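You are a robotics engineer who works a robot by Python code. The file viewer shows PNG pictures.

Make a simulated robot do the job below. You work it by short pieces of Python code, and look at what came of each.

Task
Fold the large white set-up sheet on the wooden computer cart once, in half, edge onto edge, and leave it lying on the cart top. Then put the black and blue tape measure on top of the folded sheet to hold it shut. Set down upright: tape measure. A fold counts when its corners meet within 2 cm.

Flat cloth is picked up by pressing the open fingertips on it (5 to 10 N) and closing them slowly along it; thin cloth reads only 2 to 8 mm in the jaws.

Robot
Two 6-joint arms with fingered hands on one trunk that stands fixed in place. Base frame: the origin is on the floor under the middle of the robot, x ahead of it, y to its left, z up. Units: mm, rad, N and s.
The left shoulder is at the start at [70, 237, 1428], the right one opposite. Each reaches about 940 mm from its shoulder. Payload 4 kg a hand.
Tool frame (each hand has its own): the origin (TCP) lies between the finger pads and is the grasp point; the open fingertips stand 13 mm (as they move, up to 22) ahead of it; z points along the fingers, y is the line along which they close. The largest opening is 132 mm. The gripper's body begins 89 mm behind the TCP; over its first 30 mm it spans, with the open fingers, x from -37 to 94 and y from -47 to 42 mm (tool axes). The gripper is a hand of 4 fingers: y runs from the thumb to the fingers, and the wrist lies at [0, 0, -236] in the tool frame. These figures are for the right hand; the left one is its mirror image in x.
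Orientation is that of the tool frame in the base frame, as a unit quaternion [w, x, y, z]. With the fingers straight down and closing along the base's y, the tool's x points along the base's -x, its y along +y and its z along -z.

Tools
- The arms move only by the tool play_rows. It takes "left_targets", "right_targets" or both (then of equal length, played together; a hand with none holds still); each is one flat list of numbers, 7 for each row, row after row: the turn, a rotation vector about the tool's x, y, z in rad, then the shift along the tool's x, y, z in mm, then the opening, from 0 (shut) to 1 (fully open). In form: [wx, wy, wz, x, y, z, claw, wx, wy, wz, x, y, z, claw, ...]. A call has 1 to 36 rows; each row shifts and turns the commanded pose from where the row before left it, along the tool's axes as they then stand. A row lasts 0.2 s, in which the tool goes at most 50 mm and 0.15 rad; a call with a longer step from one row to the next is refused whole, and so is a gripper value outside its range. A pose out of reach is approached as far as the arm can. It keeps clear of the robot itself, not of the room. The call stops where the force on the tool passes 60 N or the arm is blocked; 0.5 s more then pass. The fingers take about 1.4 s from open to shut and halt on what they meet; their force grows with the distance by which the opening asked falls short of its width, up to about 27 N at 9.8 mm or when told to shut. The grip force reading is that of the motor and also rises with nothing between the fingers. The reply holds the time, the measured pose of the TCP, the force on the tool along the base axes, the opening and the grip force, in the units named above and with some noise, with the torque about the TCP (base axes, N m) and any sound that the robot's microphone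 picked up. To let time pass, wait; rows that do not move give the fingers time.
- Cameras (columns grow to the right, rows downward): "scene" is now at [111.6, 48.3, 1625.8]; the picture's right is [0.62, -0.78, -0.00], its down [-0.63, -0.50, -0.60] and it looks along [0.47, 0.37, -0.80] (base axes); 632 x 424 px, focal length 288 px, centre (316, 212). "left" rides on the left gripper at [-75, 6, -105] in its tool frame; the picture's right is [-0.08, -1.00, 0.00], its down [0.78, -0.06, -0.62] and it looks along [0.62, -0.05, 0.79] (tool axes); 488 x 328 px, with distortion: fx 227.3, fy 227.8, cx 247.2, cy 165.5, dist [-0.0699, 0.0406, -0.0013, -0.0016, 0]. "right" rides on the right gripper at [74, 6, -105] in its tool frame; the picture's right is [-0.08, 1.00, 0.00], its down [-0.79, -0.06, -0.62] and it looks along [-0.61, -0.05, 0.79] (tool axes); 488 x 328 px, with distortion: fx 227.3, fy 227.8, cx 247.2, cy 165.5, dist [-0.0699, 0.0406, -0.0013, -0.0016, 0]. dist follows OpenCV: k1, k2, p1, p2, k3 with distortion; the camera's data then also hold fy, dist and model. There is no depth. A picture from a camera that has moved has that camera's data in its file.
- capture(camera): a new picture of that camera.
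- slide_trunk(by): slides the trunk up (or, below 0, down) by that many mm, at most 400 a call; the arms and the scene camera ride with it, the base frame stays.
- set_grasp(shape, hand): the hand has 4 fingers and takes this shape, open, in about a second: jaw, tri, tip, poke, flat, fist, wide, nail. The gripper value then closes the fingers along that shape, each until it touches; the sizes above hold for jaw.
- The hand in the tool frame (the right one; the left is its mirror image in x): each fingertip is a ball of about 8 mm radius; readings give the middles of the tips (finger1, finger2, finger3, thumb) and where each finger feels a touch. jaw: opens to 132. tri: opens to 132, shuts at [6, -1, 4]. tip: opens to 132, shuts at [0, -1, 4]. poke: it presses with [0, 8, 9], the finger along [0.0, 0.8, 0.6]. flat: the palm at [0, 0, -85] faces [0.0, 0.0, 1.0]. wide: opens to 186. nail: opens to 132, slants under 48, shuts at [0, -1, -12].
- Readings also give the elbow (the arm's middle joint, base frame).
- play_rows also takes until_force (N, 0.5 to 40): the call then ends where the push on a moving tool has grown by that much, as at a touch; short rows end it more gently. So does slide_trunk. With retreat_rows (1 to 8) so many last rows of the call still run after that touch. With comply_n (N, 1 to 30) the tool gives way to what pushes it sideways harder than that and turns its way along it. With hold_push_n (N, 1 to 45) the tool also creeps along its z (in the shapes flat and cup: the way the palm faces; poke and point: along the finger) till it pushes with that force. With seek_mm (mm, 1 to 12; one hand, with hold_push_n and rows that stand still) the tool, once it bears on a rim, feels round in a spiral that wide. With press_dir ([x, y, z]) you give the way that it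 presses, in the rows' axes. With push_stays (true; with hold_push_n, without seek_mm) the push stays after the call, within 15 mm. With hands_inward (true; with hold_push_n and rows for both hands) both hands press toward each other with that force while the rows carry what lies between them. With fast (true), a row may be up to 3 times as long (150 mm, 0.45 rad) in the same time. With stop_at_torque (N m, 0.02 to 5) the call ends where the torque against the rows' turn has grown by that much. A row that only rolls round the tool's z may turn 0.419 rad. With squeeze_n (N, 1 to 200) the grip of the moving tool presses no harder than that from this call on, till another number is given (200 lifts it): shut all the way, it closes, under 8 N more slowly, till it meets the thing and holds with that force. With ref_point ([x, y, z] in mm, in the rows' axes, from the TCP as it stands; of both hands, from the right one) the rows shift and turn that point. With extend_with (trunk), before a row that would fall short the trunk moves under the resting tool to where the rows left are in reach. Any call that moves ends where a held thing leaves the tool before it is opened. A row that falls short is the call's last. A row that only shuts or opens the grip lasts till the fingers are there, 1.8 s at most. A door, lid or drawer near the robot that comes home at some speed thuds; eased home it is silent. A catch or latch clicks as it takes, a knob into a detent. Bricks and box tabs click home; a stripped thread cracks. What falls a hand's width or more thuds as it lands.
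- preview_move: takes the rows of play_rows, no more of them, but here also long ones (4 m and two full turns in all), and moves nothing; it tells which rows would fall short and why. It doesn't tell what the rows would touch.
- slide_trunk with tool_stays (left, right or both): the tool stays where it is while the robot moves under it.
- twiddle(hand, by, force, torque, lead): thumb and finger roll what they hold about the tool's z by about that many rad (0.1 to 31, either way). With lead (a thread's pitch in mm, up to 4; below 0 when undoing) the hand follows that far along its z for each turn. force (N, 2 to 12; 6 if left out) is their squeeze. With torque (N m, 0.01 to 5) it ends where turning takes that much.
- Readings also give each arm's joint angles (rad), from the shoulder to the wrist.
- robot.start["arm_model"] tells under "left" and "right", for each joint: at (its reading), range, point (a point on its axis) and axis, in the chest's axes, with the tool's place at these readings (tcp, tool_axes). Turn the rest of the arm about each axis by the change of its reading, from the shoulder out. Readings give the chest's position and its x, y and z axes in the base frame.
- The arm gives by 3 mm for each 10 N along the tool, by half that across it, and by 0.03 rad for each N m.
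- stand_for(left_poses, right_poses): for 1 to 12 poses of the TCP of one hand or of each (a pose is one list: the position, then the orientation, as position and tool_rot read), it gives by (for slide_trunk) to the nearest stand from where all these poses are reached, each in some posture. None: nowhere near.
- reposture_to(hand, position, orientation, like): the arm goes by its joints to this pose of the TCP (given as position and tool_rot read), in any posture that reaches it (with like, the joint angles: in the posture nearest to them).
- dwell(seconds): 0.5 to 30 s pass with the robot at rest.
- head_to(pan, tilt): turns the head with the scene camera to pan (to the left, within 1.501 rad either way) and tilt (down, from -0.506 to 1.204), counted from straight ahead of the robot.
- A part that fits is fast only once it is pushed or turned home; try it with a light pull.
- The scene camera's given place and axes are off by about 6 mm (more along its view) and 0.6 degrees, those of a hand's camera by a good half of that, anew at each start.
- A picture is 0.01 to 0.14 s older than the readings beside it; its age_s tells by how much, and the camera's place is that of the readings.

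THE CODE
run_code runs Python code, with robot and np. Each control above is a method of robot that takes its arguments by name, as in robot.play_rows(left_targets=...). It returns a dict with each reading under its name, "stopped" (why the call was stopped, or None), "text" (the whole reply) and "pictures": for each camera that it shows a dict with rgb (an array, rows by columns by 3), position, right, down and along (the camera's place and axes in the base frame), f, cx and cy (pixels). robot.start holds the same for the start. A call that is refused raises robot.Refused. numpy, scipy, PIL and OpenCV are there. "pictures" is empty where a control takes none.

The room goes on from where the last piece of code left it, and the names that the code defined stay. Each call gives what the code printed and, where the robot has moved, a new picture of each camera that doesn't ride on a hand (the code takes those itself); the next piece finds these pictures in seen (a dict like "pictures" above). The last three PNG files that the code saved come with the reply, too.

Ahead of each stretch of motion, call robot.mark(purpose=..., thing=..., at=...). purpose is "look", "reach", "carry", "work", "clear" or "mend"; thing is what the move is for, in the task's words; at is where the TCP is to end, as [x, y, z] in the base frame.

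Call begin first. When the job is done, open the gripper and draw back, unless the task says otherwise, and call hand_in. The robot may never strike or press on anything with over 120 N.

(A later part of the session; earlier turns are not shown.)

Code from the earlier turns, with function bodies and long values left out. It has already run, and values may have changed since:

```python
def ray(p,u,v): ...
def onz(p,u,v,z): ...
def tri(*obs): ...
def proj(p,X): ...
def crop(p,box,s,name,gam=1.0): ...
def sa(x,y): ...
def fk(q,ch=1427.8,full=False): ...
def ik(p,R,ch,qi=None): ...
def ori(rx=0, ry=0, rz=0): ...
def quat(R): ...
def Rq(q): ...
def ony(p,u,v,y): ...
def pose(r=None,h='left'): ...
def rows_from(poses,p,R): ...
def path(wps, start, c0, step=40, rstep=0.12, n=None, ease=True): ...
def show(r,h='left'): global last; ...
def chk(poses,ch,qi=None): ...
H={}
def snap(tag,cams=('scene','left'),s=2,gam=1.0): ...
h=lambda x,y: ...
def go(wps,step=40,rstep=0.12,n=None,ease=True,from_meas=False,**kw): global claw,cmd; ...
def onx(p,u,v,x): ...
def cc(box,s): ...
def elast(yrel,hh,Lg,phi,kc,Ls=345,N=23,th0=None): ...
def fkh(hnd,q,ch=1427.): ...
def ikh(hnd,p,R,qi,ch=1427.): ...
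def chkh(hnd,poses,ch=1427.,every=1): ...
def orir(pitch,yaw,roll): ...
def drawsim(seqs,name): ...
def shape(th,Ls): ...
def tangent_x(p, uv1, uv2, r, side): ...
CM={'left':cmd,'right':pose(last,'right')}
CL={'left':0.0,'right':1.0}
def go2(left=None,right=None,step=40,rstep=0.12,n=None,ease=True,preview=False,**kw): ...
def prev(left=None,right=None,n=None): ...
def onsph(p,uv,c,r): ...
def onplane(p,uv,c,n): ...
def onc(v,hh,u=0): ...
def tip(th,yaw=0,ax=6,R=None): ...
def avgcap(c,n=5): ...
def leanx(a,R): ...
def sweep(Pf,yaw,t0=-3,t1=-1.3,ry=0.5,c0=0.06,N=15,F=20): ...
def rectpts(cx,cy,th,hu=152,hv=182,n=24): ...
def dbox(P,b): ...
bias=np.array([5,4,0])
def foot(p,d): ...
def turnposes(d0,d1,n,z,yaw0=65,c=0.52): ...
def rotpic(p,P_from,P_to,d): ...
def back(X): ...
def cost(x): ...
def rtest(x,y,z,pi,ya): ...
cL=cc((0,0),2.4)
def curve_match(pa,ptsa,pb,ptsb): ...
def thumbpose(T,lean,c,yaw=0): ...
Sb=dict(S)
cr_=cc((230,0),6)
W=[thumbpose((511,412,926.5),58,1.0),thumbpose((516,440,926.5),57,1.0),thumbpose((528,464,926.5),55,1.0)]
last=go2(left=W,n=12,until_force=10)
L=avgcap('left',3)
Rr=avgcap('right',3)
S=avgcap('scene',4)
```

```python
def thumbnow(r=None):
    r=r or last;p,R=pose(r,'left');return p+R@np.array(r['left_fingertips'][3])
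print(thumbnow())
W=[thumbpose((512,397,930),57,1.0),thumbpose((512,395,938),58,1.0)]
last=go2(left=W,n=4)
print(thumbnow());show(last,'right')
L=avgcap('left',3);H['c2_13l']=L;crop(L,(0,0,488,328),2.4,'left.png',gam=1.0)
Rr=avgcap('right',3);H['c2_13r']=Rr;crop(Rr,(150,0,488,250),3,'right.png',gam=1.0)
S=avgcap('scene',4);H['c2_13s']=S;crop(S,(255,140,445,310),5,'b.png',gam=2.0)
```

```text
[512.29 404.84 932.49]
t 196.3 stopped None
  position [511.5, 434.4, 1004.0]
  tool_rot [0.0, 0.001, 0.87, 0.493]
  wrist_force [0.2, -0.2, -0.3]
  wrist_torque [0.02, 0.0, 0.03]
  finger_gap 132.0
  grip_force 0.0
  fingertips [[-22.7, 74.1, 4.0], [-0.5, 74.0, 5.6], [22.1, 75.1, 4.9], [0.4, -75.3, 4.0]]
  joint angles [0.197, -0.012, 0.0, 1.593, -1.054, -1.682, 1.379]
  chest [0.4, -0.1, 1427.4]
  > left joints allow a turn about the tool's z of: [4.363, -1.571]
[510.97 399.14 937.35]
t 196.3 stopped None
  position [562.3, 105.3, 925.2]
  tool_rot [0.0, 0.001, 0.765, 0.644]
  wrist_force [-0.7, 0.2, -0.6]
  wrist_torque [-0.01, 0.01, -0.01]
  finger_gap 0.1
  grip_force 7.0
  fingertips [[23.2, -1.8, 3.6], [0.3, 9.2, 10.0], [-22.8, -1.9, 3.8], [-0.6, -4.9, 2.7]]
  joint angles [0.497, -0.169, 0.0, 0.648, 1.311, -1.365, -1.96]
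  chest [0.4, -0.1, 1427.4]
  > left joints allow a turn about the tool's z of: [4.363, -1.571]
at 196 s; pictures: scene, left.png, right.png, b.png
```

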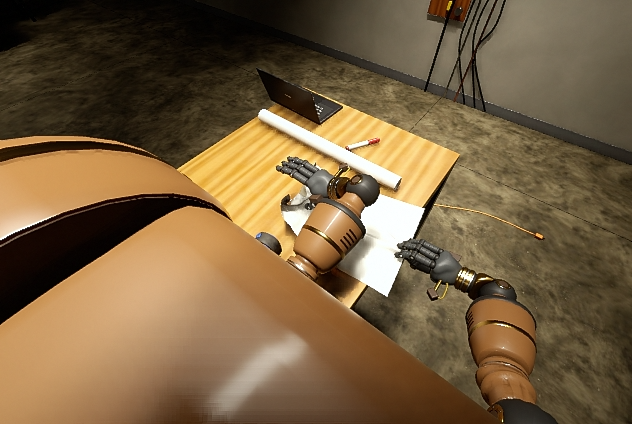

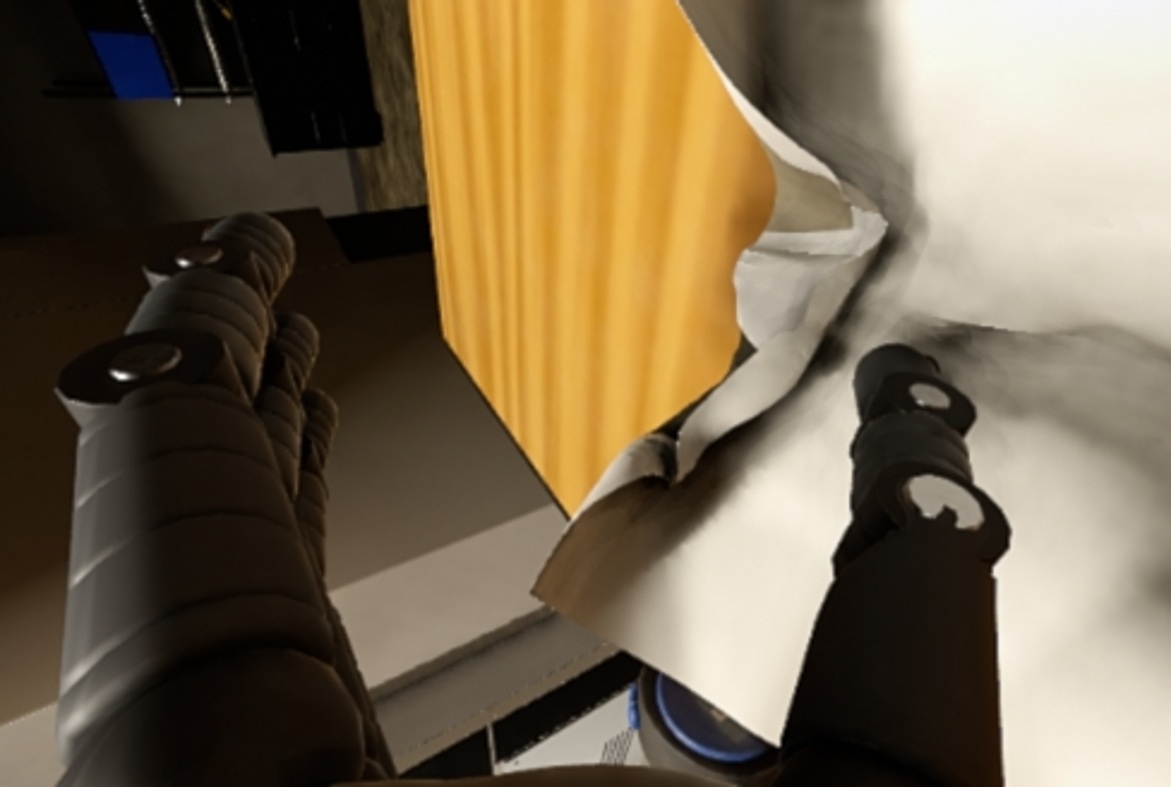

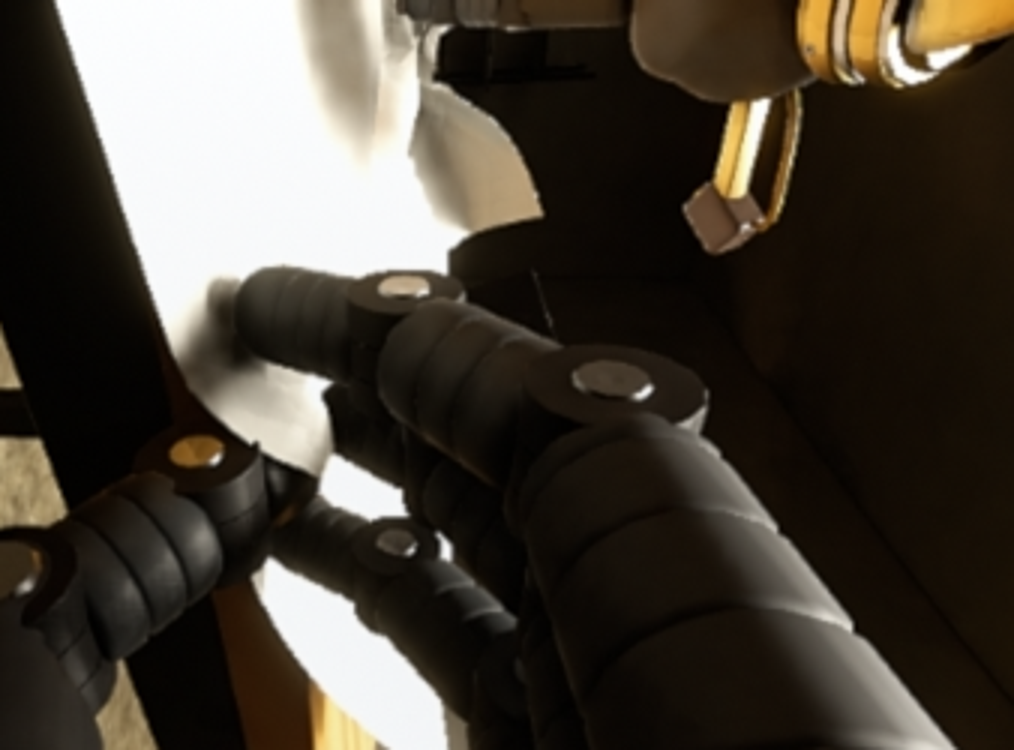

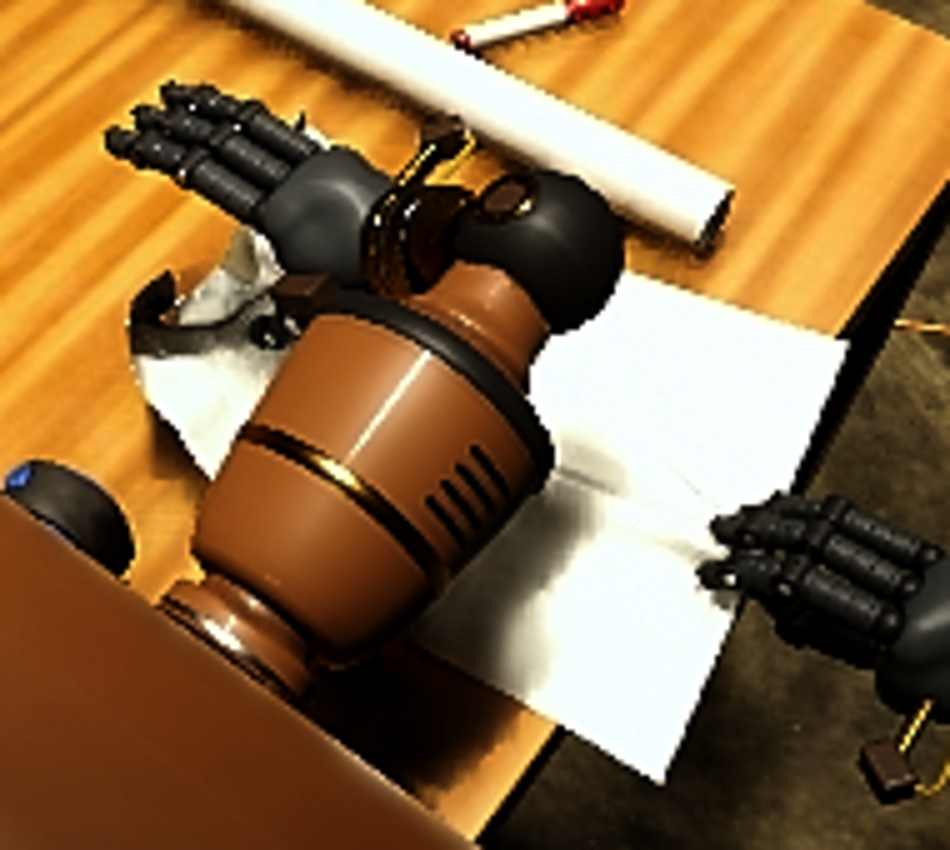

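```python
T=thumbnow();off=thumbpose(T,58,1.0)[0]-CM['left'][0];print(off)
CM['left']=pose(last,'left')
W=[thumbpose((508,420,934),59,1.0),thumbpose((508,445,932),58,1.0),thumbpose((514,462,932),57,1.0)]
last=go2(left=W,n=11,until_force=5)
print(thumbnow());show(last,'right')
L=avgcap('left',3);H['c2_14l']=L;crop(L,(0,0,488,328),2.4,'left.png',gam=1.0)
Rr=avgcap('right',3);H['c2_14r']=Rr;crop(Rr,(150,0,488,250),3,'right.png',gam=1.0)
S=avgcap('scene',4);H['c2_14s']=S;crop(S,(255,140,445,310),5,'b.png',gam=2.0)
```

```text
[-1.03  4.14 -0.65]
t 199.3 stopped stopped in row 9 (left hand): the force on the tool changed by as much as was asked; the commanded pose now lies on the row's line, as far along as the tool got
  position [507.3, 479.3, 998.0]
  tool_rot [0.0, 0.0, 0.878, 0.479]
  wrist_force [0.1, -4.3, 0.1]
  wrist_torque [-0.3, -0.02, 0.02]
  finger_gap 132.0
  grip_force 0.0
  fingertips [[-22.7, 74.1, 4.0], [-0.5, 74.0, 5.6], [22.1, 75.1, 4.9], [0.6, -75.8, 3.5]]
  joint angles [0.19, 0.115, 0.0, 1.597, -0.894, -1.691, 1.391]
  chest [1.0, -0.6, 1427.4]
  > left joints allow a turn about the tool's z of: [4.363, -1.571]
  > stopped in row 9 (left hand): the force on the tool changed by as much as was asked; the commanded pose now lies on the row's line, as far along as the tool got
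[506.7  441.21 932.37]
t 199.3 stopped stopped in row 9 (left hand): the force on the tool changed by as much as was asked; the commanded pose now lies on the row's line, as far along as the tool got
  position [561.7, 110.5, 925.6]
  tool_rot [0.0, 0.001, 0.764, 0.645]
  wrist_force [-1.1, 4.6, 0.5]
  wrist_torque [0.05, 0.0, 0.01]
  finger_gap 0.1
  grip_force 6.7
  fingertips [[23.2, -1.8, 3.6], [0.8, 9.9, 8.6], [-22.8, -1.9, 3.8], [-0.6, -4.9, 2.7]]
  joint angles [0.497, -0.176, 0.0, 0.646, 1.307, -1.361, -1.962]
  chest [1.0, -0.6, 1427.4]
  > left joints allow a turn about the tool's z of: [4.363, -1.571]
  > stopped in row 9 (left hand): the force on the tool changed by as much as was asked; the commanded pose now lies on the row's line, as far along as the tool got
at 201 s; pictures: scene, left.png, right.png, b.png
```

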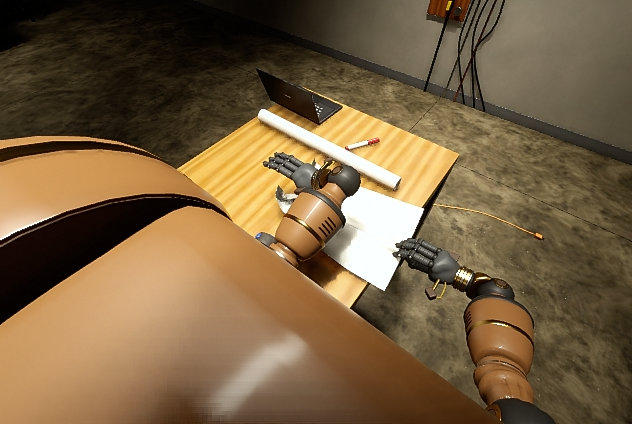

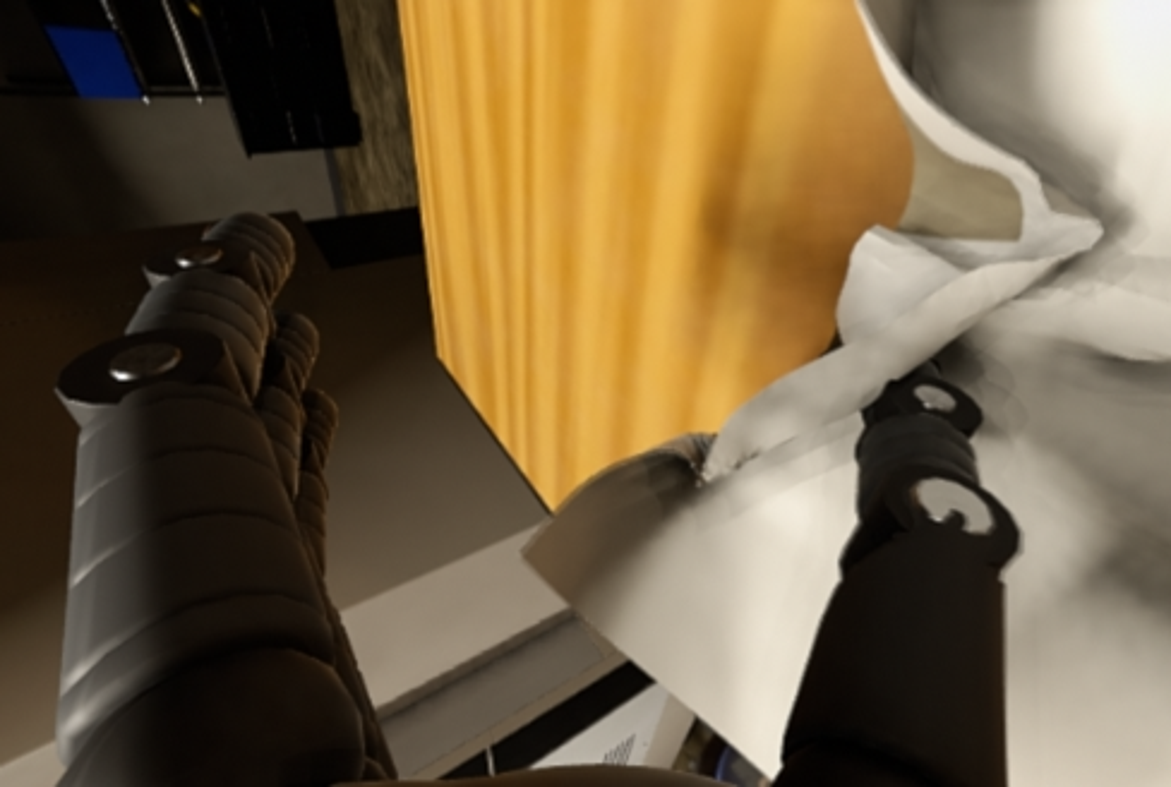

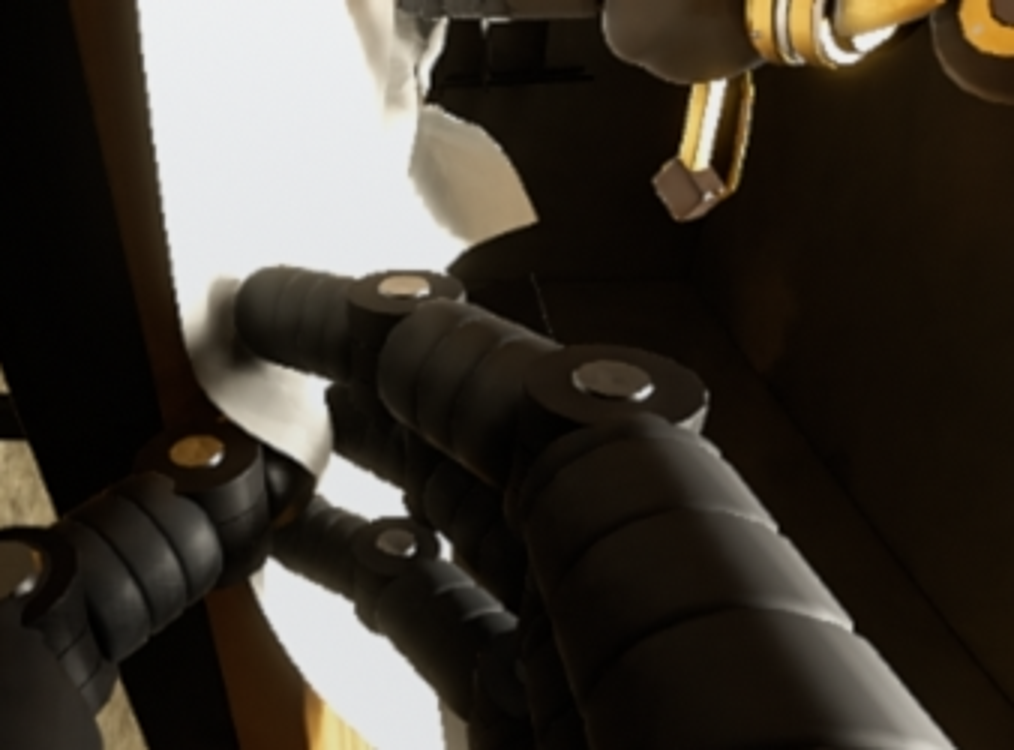

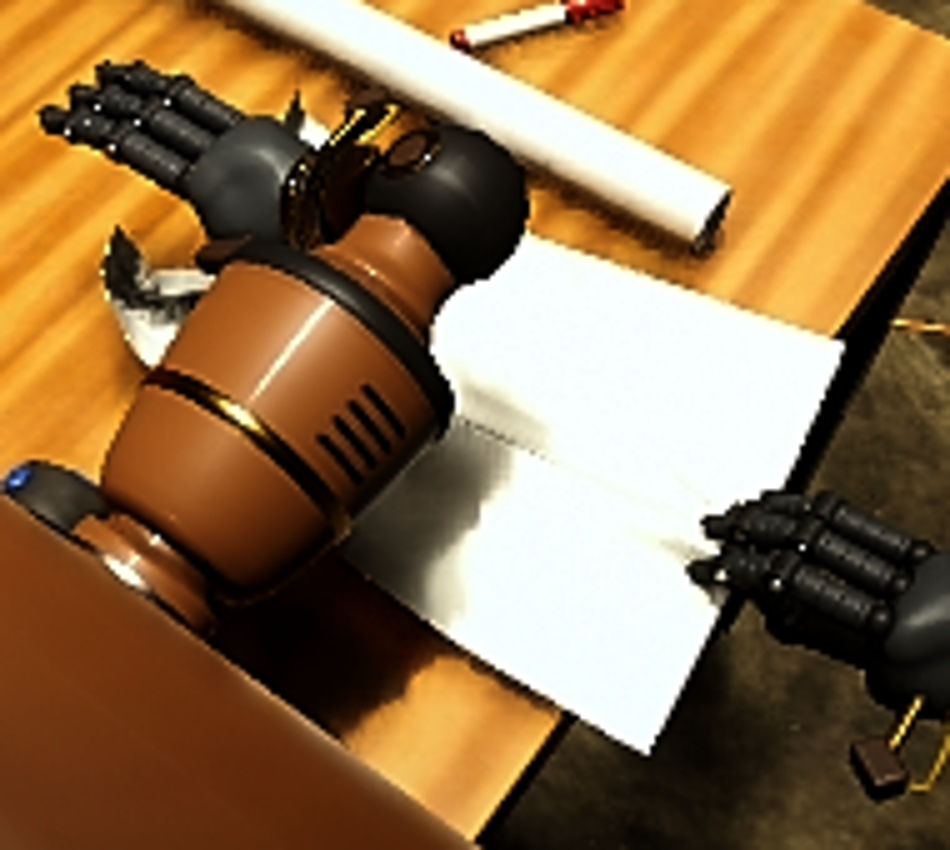

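```python
CM['left']=pose(last,'left');T=thumbnow()
W=[thumbpose(T+[0,-7,2],57.5,1.0)]
last=go2(left=W,n=2)
last=robot.set_grasp(shape='tip',hand='left');show(last);print(thumbnow())
L=avgcap('left',2);crop(L,(0,0,488,328),2.4,'left.png',gam=1.0)
```

```text
t 201.9 stopped None
  position [505.7, 473.4, 1001.4]
  tool_rot [-0.001, 0.0, 0.876, 0.482]
  wrist_force [0.7, -1.6, -0.3]
  wrist_torque [-0.14, -0.05, 0.01]
  finger_gap 132.0
  grip_force 0.1
  fingertips [[-22.7, 74.1, 4.0], [-0.5, 74.0, 5.6], [22.1, 75.1, 4.9], [-0.4, -72.8, 5.3]]
  joint angles [0.183, 0.099, 0.0, 1.611, -0.916, -1.696, 1.382]
  chest [0.9, -0.2, 1427.4]
  > left joints allow a turn about the tool's z of: [4.363, -1.571]
t 203.1 stopped None
  position [507.4, 472.4, 1000.1]
  tool_rot [-0.001, 0.001, 0.875, 0.484]
  wrist_force [0.6, -1.0, 0.5]
  wrist_torque [0.01, -0.01, 0.0]
  finger_gap 132.0
  grip_force 0.1
  fingertips [[-23.4, 101.6, -10.9], [-0.5, 74.0, 5.6], [22.5, 99.3, -9.2], [-0.5, -76.1, 4.0]]
  joint angles [0.185, 0.094, 0.0, 1.607, -0.925, -1.691, 1.382]
  chest [1.1, -0.1, 1427.4]
[507.69 435.35 933.51]
at 204 s; pictures: scene, left.png
```

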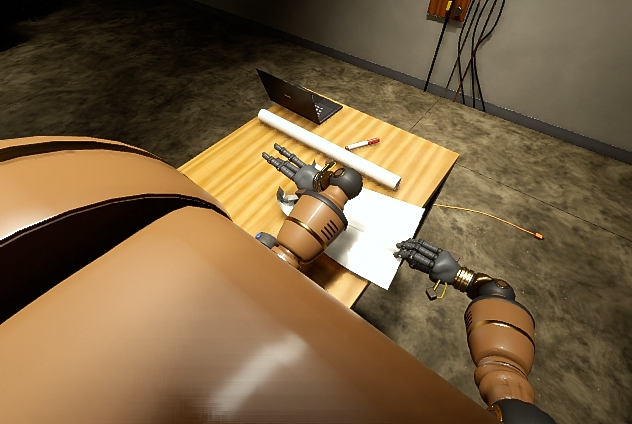

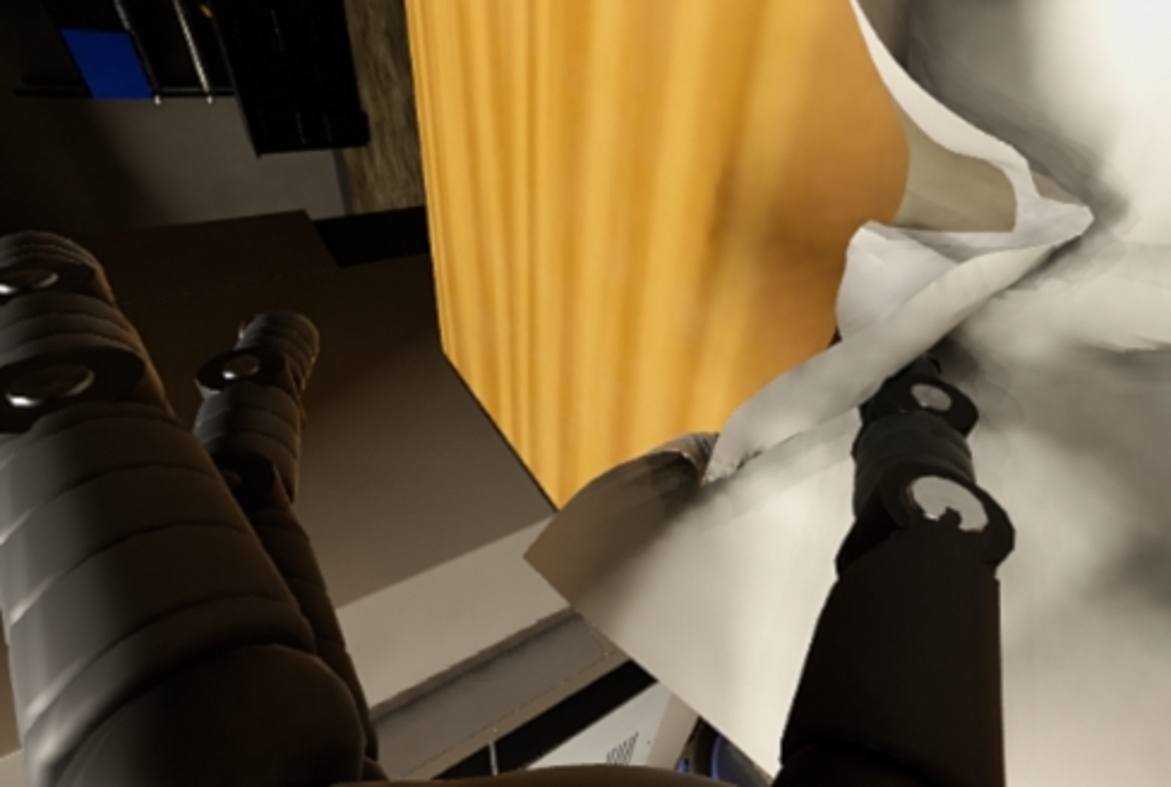

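```python
CM['left']=pose(last,'left');CL['left']=1.0;T=thumbnow()
n=10
PP=[thumbpose(T+np.array([0,1,2])*t,58-16*t,max(0.0,1-t)) for t in np.linspace(0,1,n+1)[1:]]
PP+= [PP[-1]]*2
rows=rows_from(PP,*CM['left'])
print(robot.preview_move(left_targets=rows)['text'])
last=robot.play_rows(left_targets=rows,squeeze_n=14);show(last);CL['left']=0.0;CM['left']=(PP[-1][0],PP[-1][1]);print(thumbnow());show(last,'right')
L=avgcap('left',2);crop(L,(0,0,488,328),2.4,'left.png',gam=1.0)
S=avgcap('scene',4);crop(S,(255,140,445,310),5,'b.png',gam=2.0)
```

```text
every row is in reach
left fingertips at the last pose, as now bent (base frame): [[530.0, 509.0, 1022.0], [507.0, 500.0, 991.0], [484.0, 510.0, 1023.0], [507.0, 388.0, 891.0]]
t 207.2 stopped None
  position [508.2, 441.1, 945.9]
  tool_rot [-0.002, 0.0, 0.933, 0.359]
  wrist_force [-0.6, -0.3, 0.1]
  wrist_torque [-0.01, 0.03, 0.02]
  finger_gap 0.0
  grip_force 3.9
  fingertips [[-23.3, 103.1, -11.9], [-0.1, 4.4, 6.8], [22.6, 101.0, -10.5], [-0.1, -11.7, 4.9]]
  joint angles [0.188, 0.122, 0.0, 1.583, -0.623, -1.724, 1.435]
  chest [1.0, -0.2, 1426.5]
  > left joints allow a turn about the tool's z of: [4.363, -1.571]
[508.26 435.7  934.42]
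t 207.2 stopped None
  position [561.9, 106.6, 924.8]
  tool_rot [0.0, 0.002, 0.765, 0.644]
  wrist_force [0.9, 0.8, -0.6]
  wrist_torque [-0.02, -0.02, 0.01]
  finger_gap 0.1
  grip_force 7.2
  fingertips [[23.2, -1.8, 3.6], [0.4, 8.8, 8.2], [-22.8, -1.9, 3.8], [-0.6, -4.9, 2.7]]
  joint angles [0.494, -0.173, 0.0, 0.653, 1.306, -1.365, -1.958]
  chest [1.0, -0.2, 1426.5]
  > left joints allow a turn about the tool's z of: [4.363, -1.571]
at 211 s; pictures: scene, left.png, b.png
```

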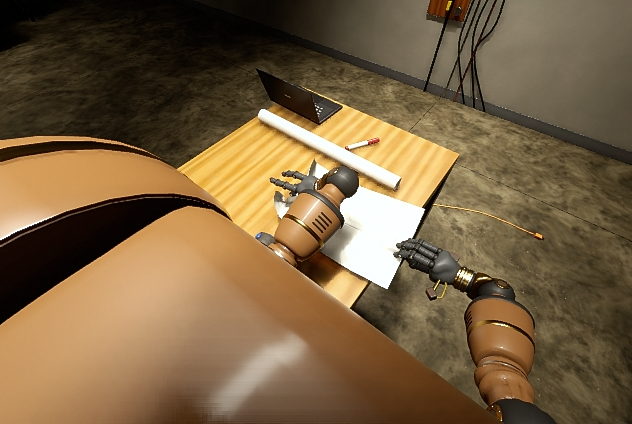

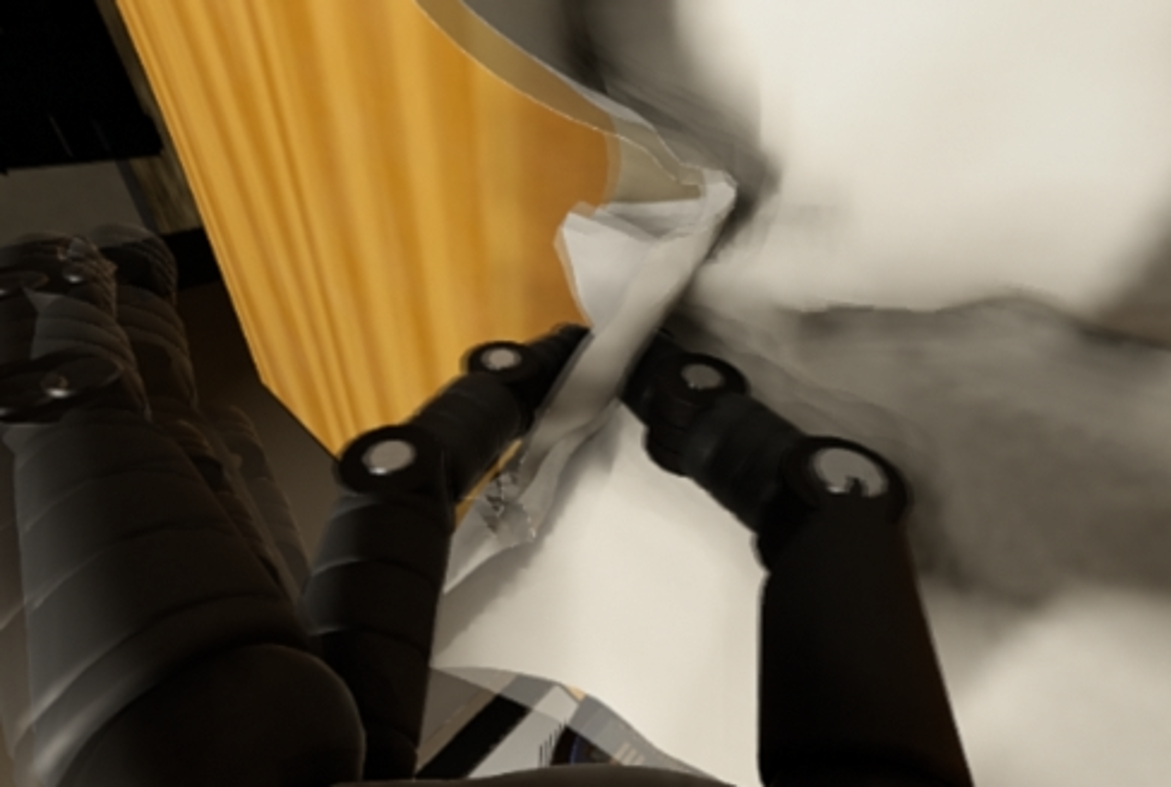

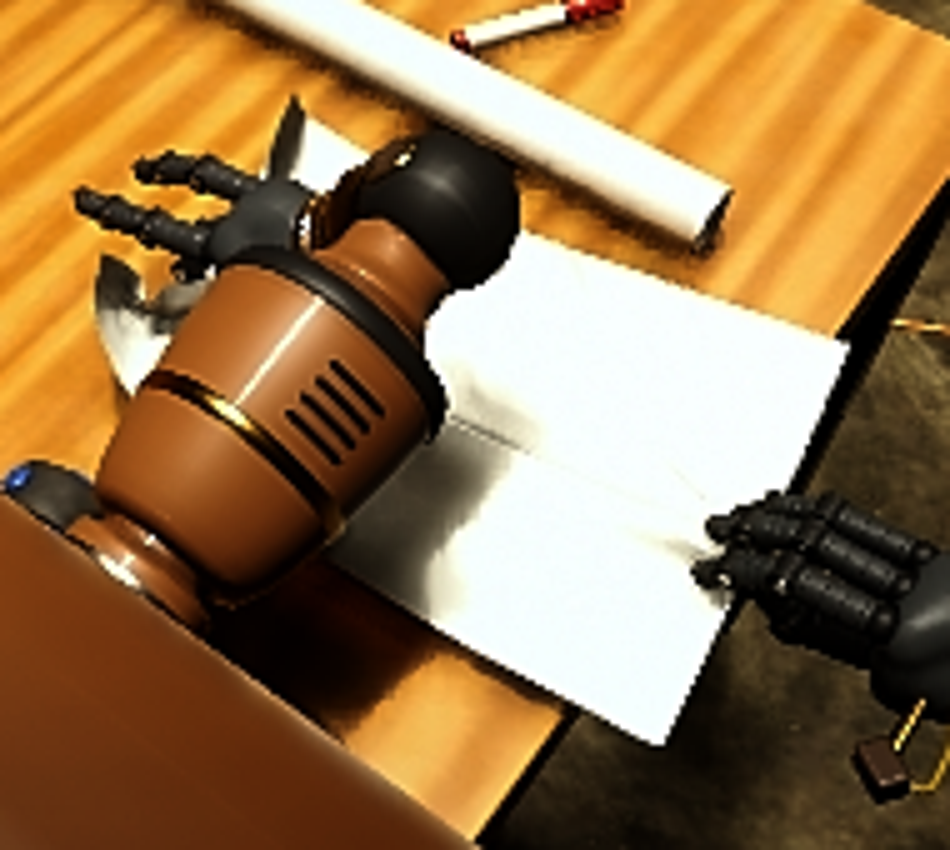

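```python
p0=CM['left'][0].copy();print(p0)
L=robot.capture(camera='left')['pictures']['left'];crop(L,(0,0,488,328),2.0,'a.png',gam=1.0)
W=[(p0+[8,6,14],ori(15,0,0),0.0),(p0+[20,14,30],ori(-15,0,0),0.0),(p0+[32,30,34],ori(-45,0,0),0.0)]
print(prev(left=W))
robot.mark(purpose='mend',thing='set-up sheet',at=list(W[-1][0].round(0)))
last=go2(left=W,n=14,until_force=5)
show(last,'right')
L=avgcap('left',2);H['c2_15l']=L;crop(L,(0,0,488,328),2.4,'left.png',gam=1.0)
S=avgcap('scene',4);H['c2_15s']=S;crop(S,(255,140,445,310),5,'b.png',gam=2.0)
```

```text
[507.69 440.73 944.84]
11 rows: every row is in reach
t 218.7 stopped stopped in row 14 (left hand): the force on the tool changed by as much as was asked; the commanded pose now lies on the row's line, as far along as the tool got
  position [537.1, 469.6, 979.4]
  tool_rot [0.001, 0.001, 0.935, -0.355]
  wrist_force [-0.7, -0.7, 2.5]
  wrist_torque [0.25, 0.1, 0.0]
  finger_gap 0.0
  grip_force 14.8
  fingertips [[-23.2, 77.3, 3.1], [-0.1, 4.4, 6.8], [23.5, 87.0, -0.1], [-0.7, -10.0, 3.7]]
  joint angles [0.545, 0.689, 0.0, 0.826, 1.241, -1.808, 1.18]
  chest [-1.1, -0.4, 1426.3]
  > left_touch: [-, -, [24.1, 95.7, 3.1], -]
  > left joints allow a turn about the tool's z of: [4.189, -1.745]
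  > stopped in row 14 (left hand): the force on the tool changed by as much as was asked; the commanded pose now lies on the row's line, as far along as the tool got
t 218.7 stopped stopped in row 14 (left hand): the force on the tool changed by as much as was asked; the commanded pose now lies on the row's line, as far along as the tool got
  position [563.4, 109.4, 926.0]
  tool_rot [0.0, 0.001, 0.765, 0.644]
  wrist_force [-1.1, 0.2, 1.0]
  wrist_torque [0.02, -0.01, 0.0]
  finger_gap 0.1
  grip_force 6.9
  fingertips [[23.2, -1.8, 3.6], [0.4, 10.4, 8.1], [-22.8, -1.9, 3.8], [-0.6, -4.9, 2.7]]
  joint angles [0.496, -0.173, 0.0, 0.651, 1.307, -1.363, -1.96]
  chest [-1.1, -0.4, 1426.3]
  > left_touch: [-, -, [24.1, 95.7, 3.1], -]
  > left joints allow a turn about the tool's z of: [4.189, -1.745]
  > stopped in row 14 (left hand): the force on the tool changed by as much as was asked; the commanded pose now lies on the row's line, as far along as the tool got
at 222 s; pictures: scene, a.png, left.png, b.png
```

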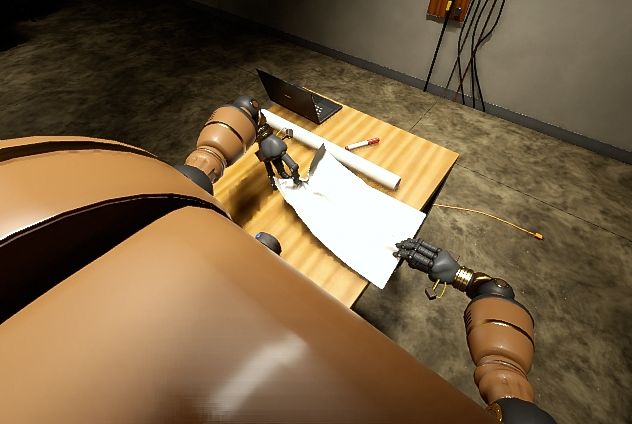

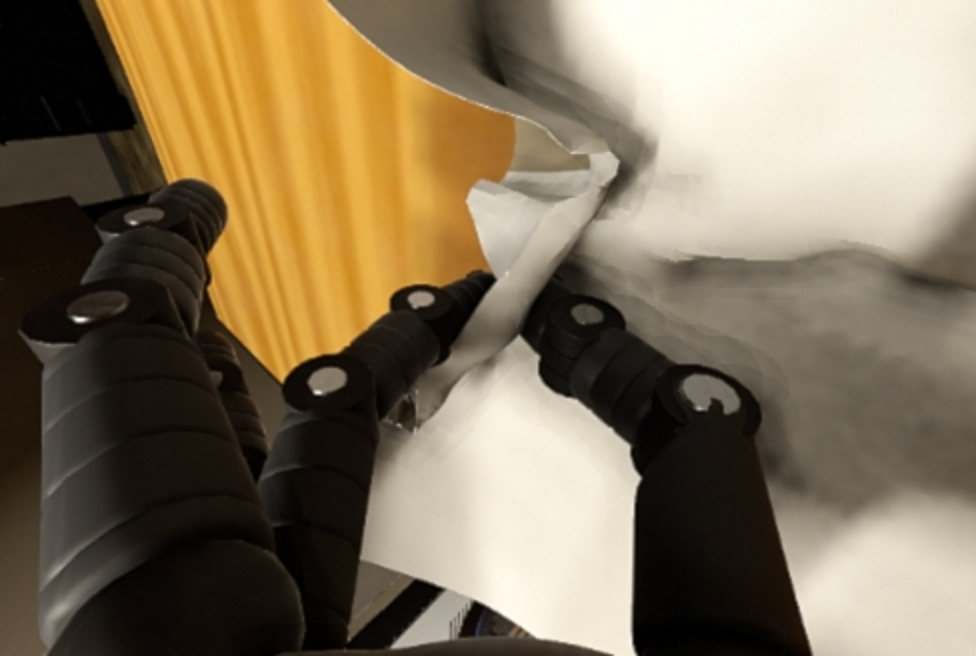

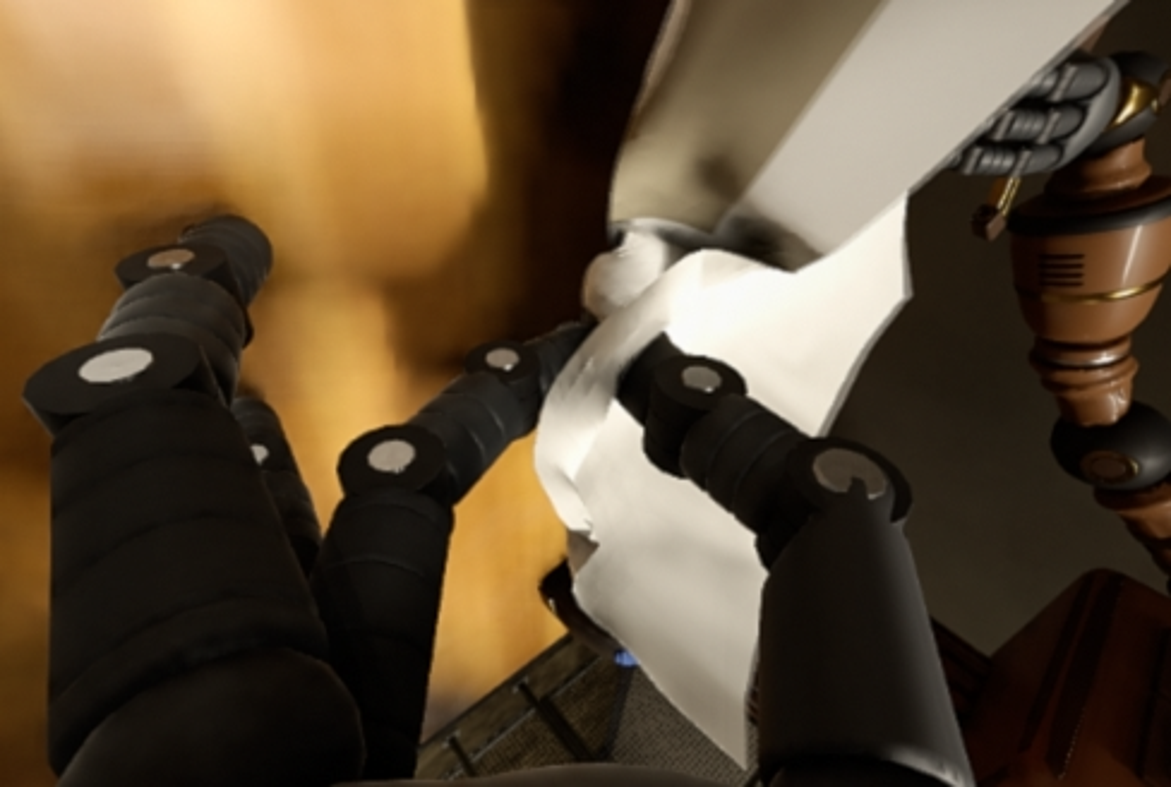

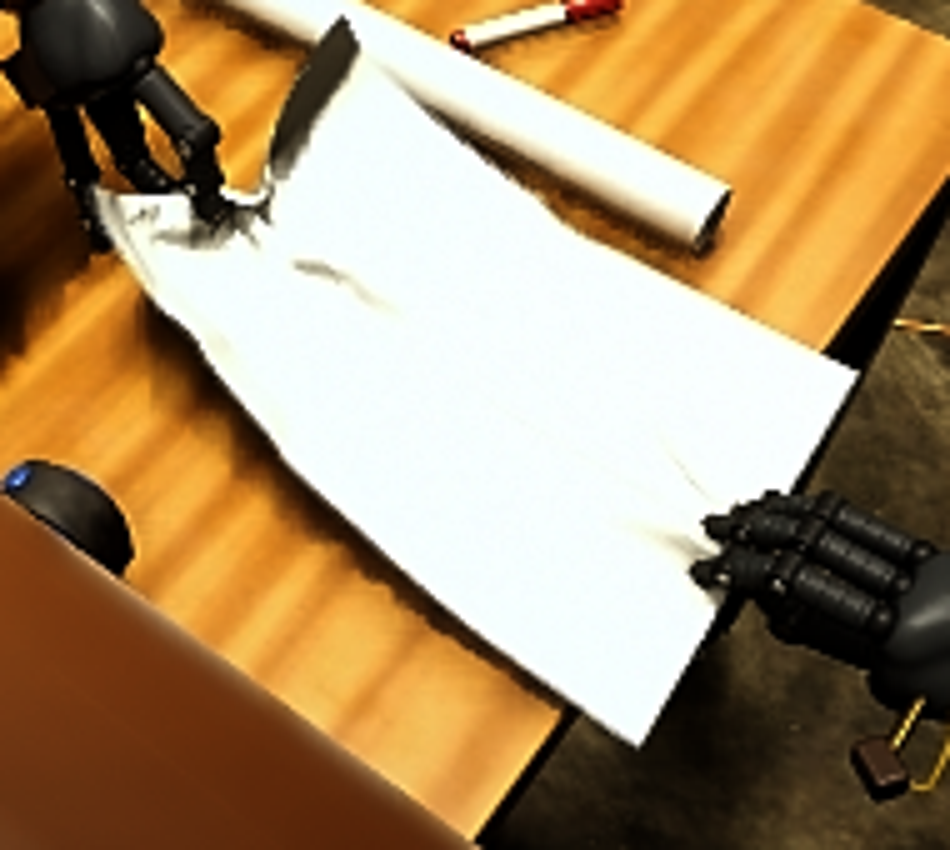

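```python
CM['left']=pose(last,'left');p0=CM['left'][0].copy()
W=[(p0+[0,8,14],ori(-43,0,0),0.0),(p0+[0,36,20],ori(-45,0,0),0.0)]
print(prev(left=W))
robot.mark(purpose='mend',thing='set-up sheet',at=list(W[-1][0].round(0)))
last=go2(left=W,n=12,until_force=5.5)
show(last,'right')
L=avgcap('left',2);H['c2_16l']=L;crop(L,(0,0,488,328),2.4,'left.png',gam=1.0)
S=avgcap('scene',4);H['c2_16s']=S;crop(S,(255,130,445,310),5,'b.png',gam=2.0);crop(S,(255,130,345,220),10,'c.png',gam=2.5)
```

```text
1 rows: every row is in reach
t 224.6 stopped stopped in row 9 (left hand): the force on the tool changed by as much as was asked; the commanded pose now lies on the row's line, as far along as the tool got
  position [537.4, 482.8, 995.2]
  tool_rot [-0.002, -0.001, 0.925, -0.381]
  wrist_force [0.4, -2.2, 0.0]
  wrist_torque [0.01, -0.01, -0.05]
  finger_gap 0.0
  grip_force 14.4
  fingertips [[-23.2, 77.3, 3.1], [-0.1, 4.4, 6.8], [23.5, 87.0, -0.1], [1.2, -11.4, 3.3]]
  joint angles [0.611, 0.705, 0.0, 0.717, 1.257, -1.855, 1.129]
  chest [0.8, -0.3, 1424.9]
  > left joints allow a turn about the tool's z of: [4.014, -1.745]
  > stopped in row 9 (left hand): the force on the tool changed by as much as was asked; the commanded pose now lies on the row's line, as far along as the tool got
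t 224.6 stopped stopped in row 9 (left hand): the force on the tool changed by as much as was asked; the commanded pose now lies on the row's line, as far along as the tool got
  position [562.5, 112.1, 926.5]
  tool_rot [-0.001, 0.001, 0.765, 0.644]
  wrist_force [-0.6, 1.6, 0.5]
  wrist_torque [-0.02, -0.04, 0.04]
  finger_gap 0.1
  grip_force 7.0
  fingertips [[23.0, -2.4, 3.2], [-0.2, 9.8, 9.0], [-22.8, -1.9, 3.8], [-0.6, -4.9, 2.7]]
  joint angles [0.496, -0.178, 0.0, 0.649, 1.304, -1.36, -1.958]
  chest [0.8, -0.3, 1424.9]
  > left joints allow a turn about the tool's z of: [4.014, -1.745]
  > stopped in row 9 (left hand): the force on the tool changed by as much as was asked; the commanded pose now lies on the row's line, as far along as the tool got
at 225 s; pictures: scene, left.png, b.png, c.png
```

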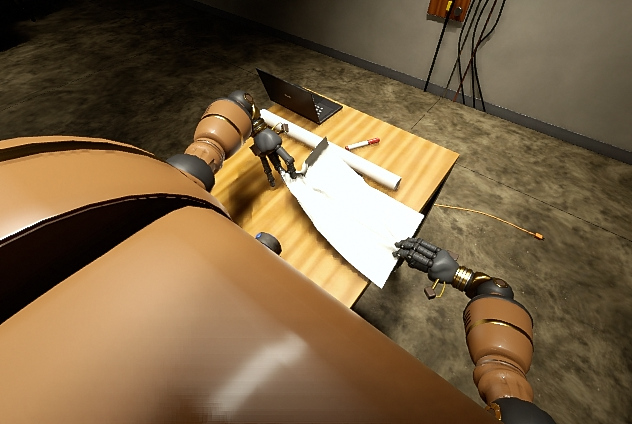

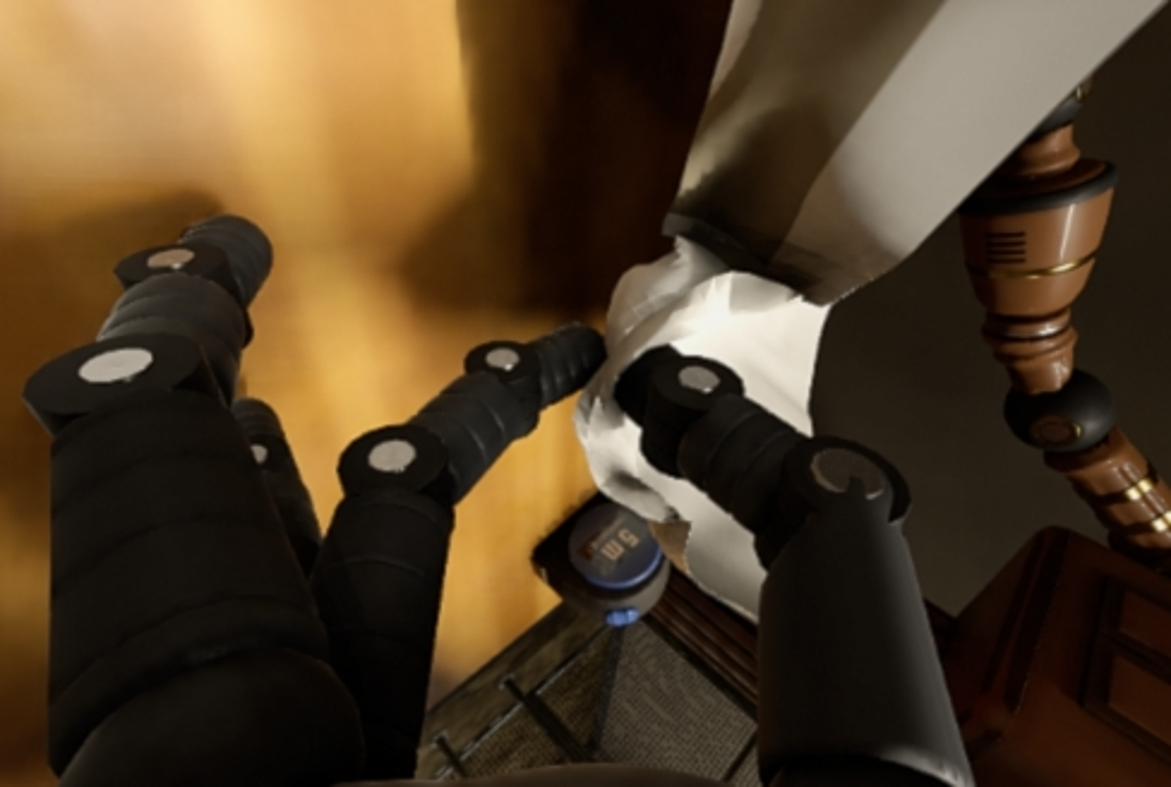

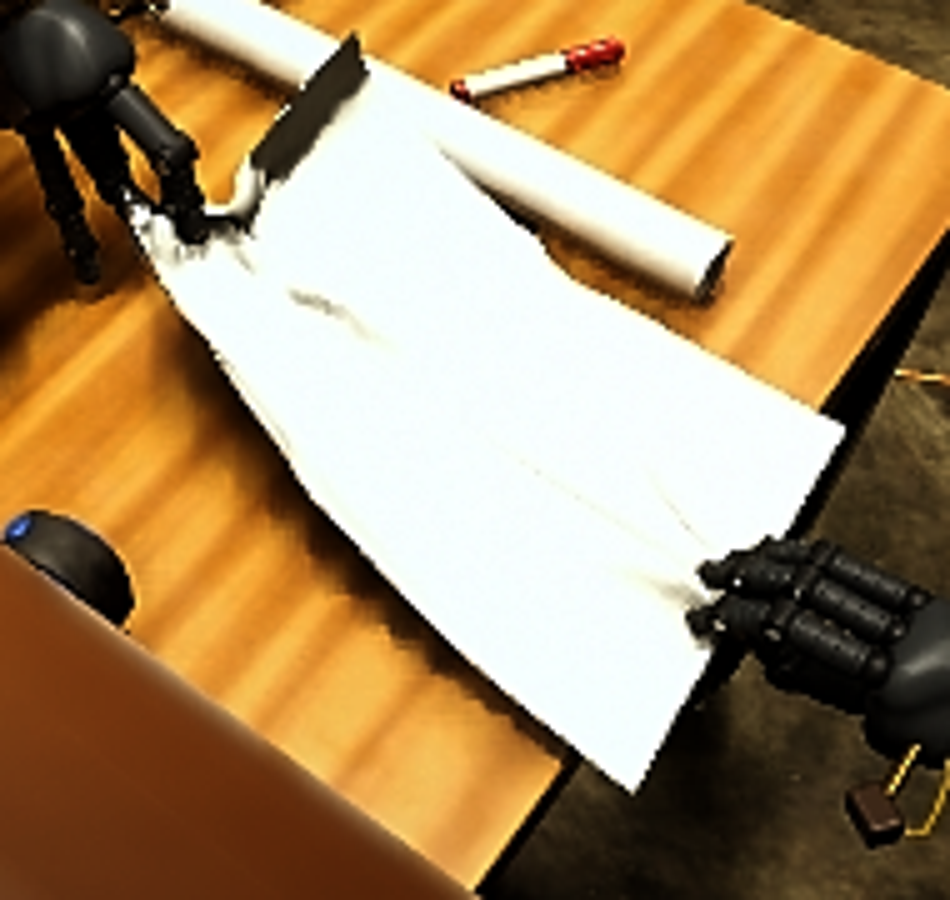

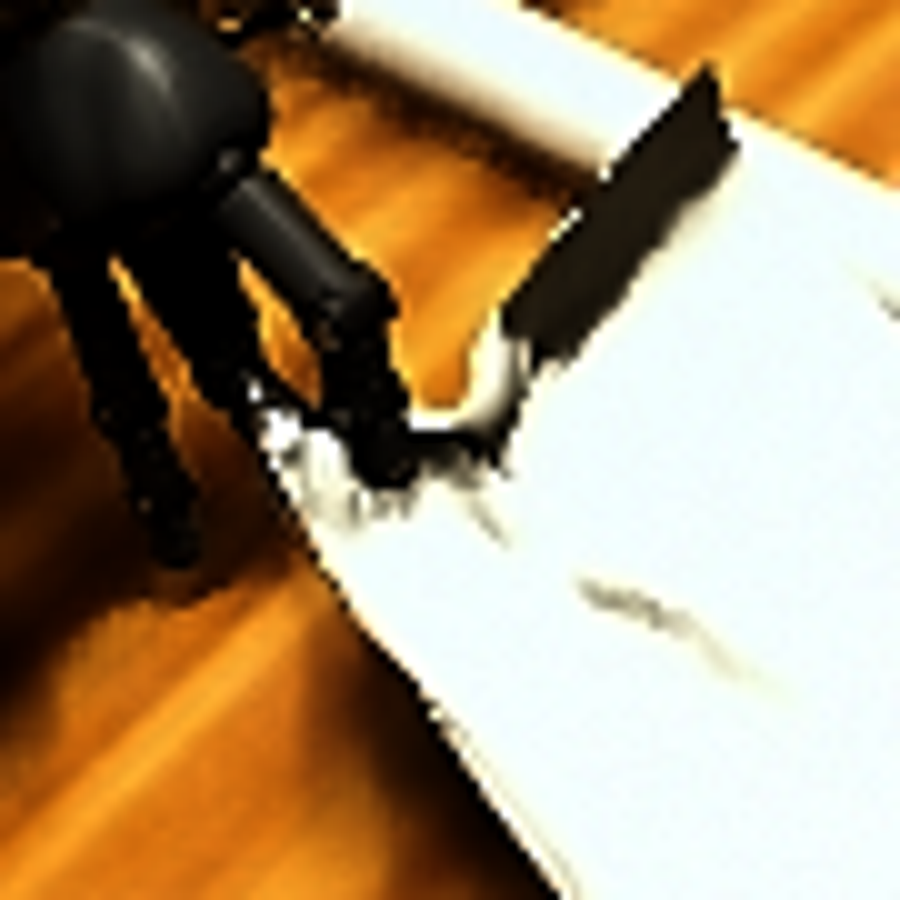

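```python
L=avgcap('left',5);crop(L,(220,60,380,260),5.5,'a.png',gam=0.8)
crop(H['c2_15l'],(200,60,380,260),5,'b.png',gam=0.8)
Rr=avgcap('right',3);H['c2_16r']=Rr;crop(Rr,(150,0,488,250),3,'right.png',gam=1.8)
```

```text
at 225 s; pictures: a.png, b.png, right.png
```

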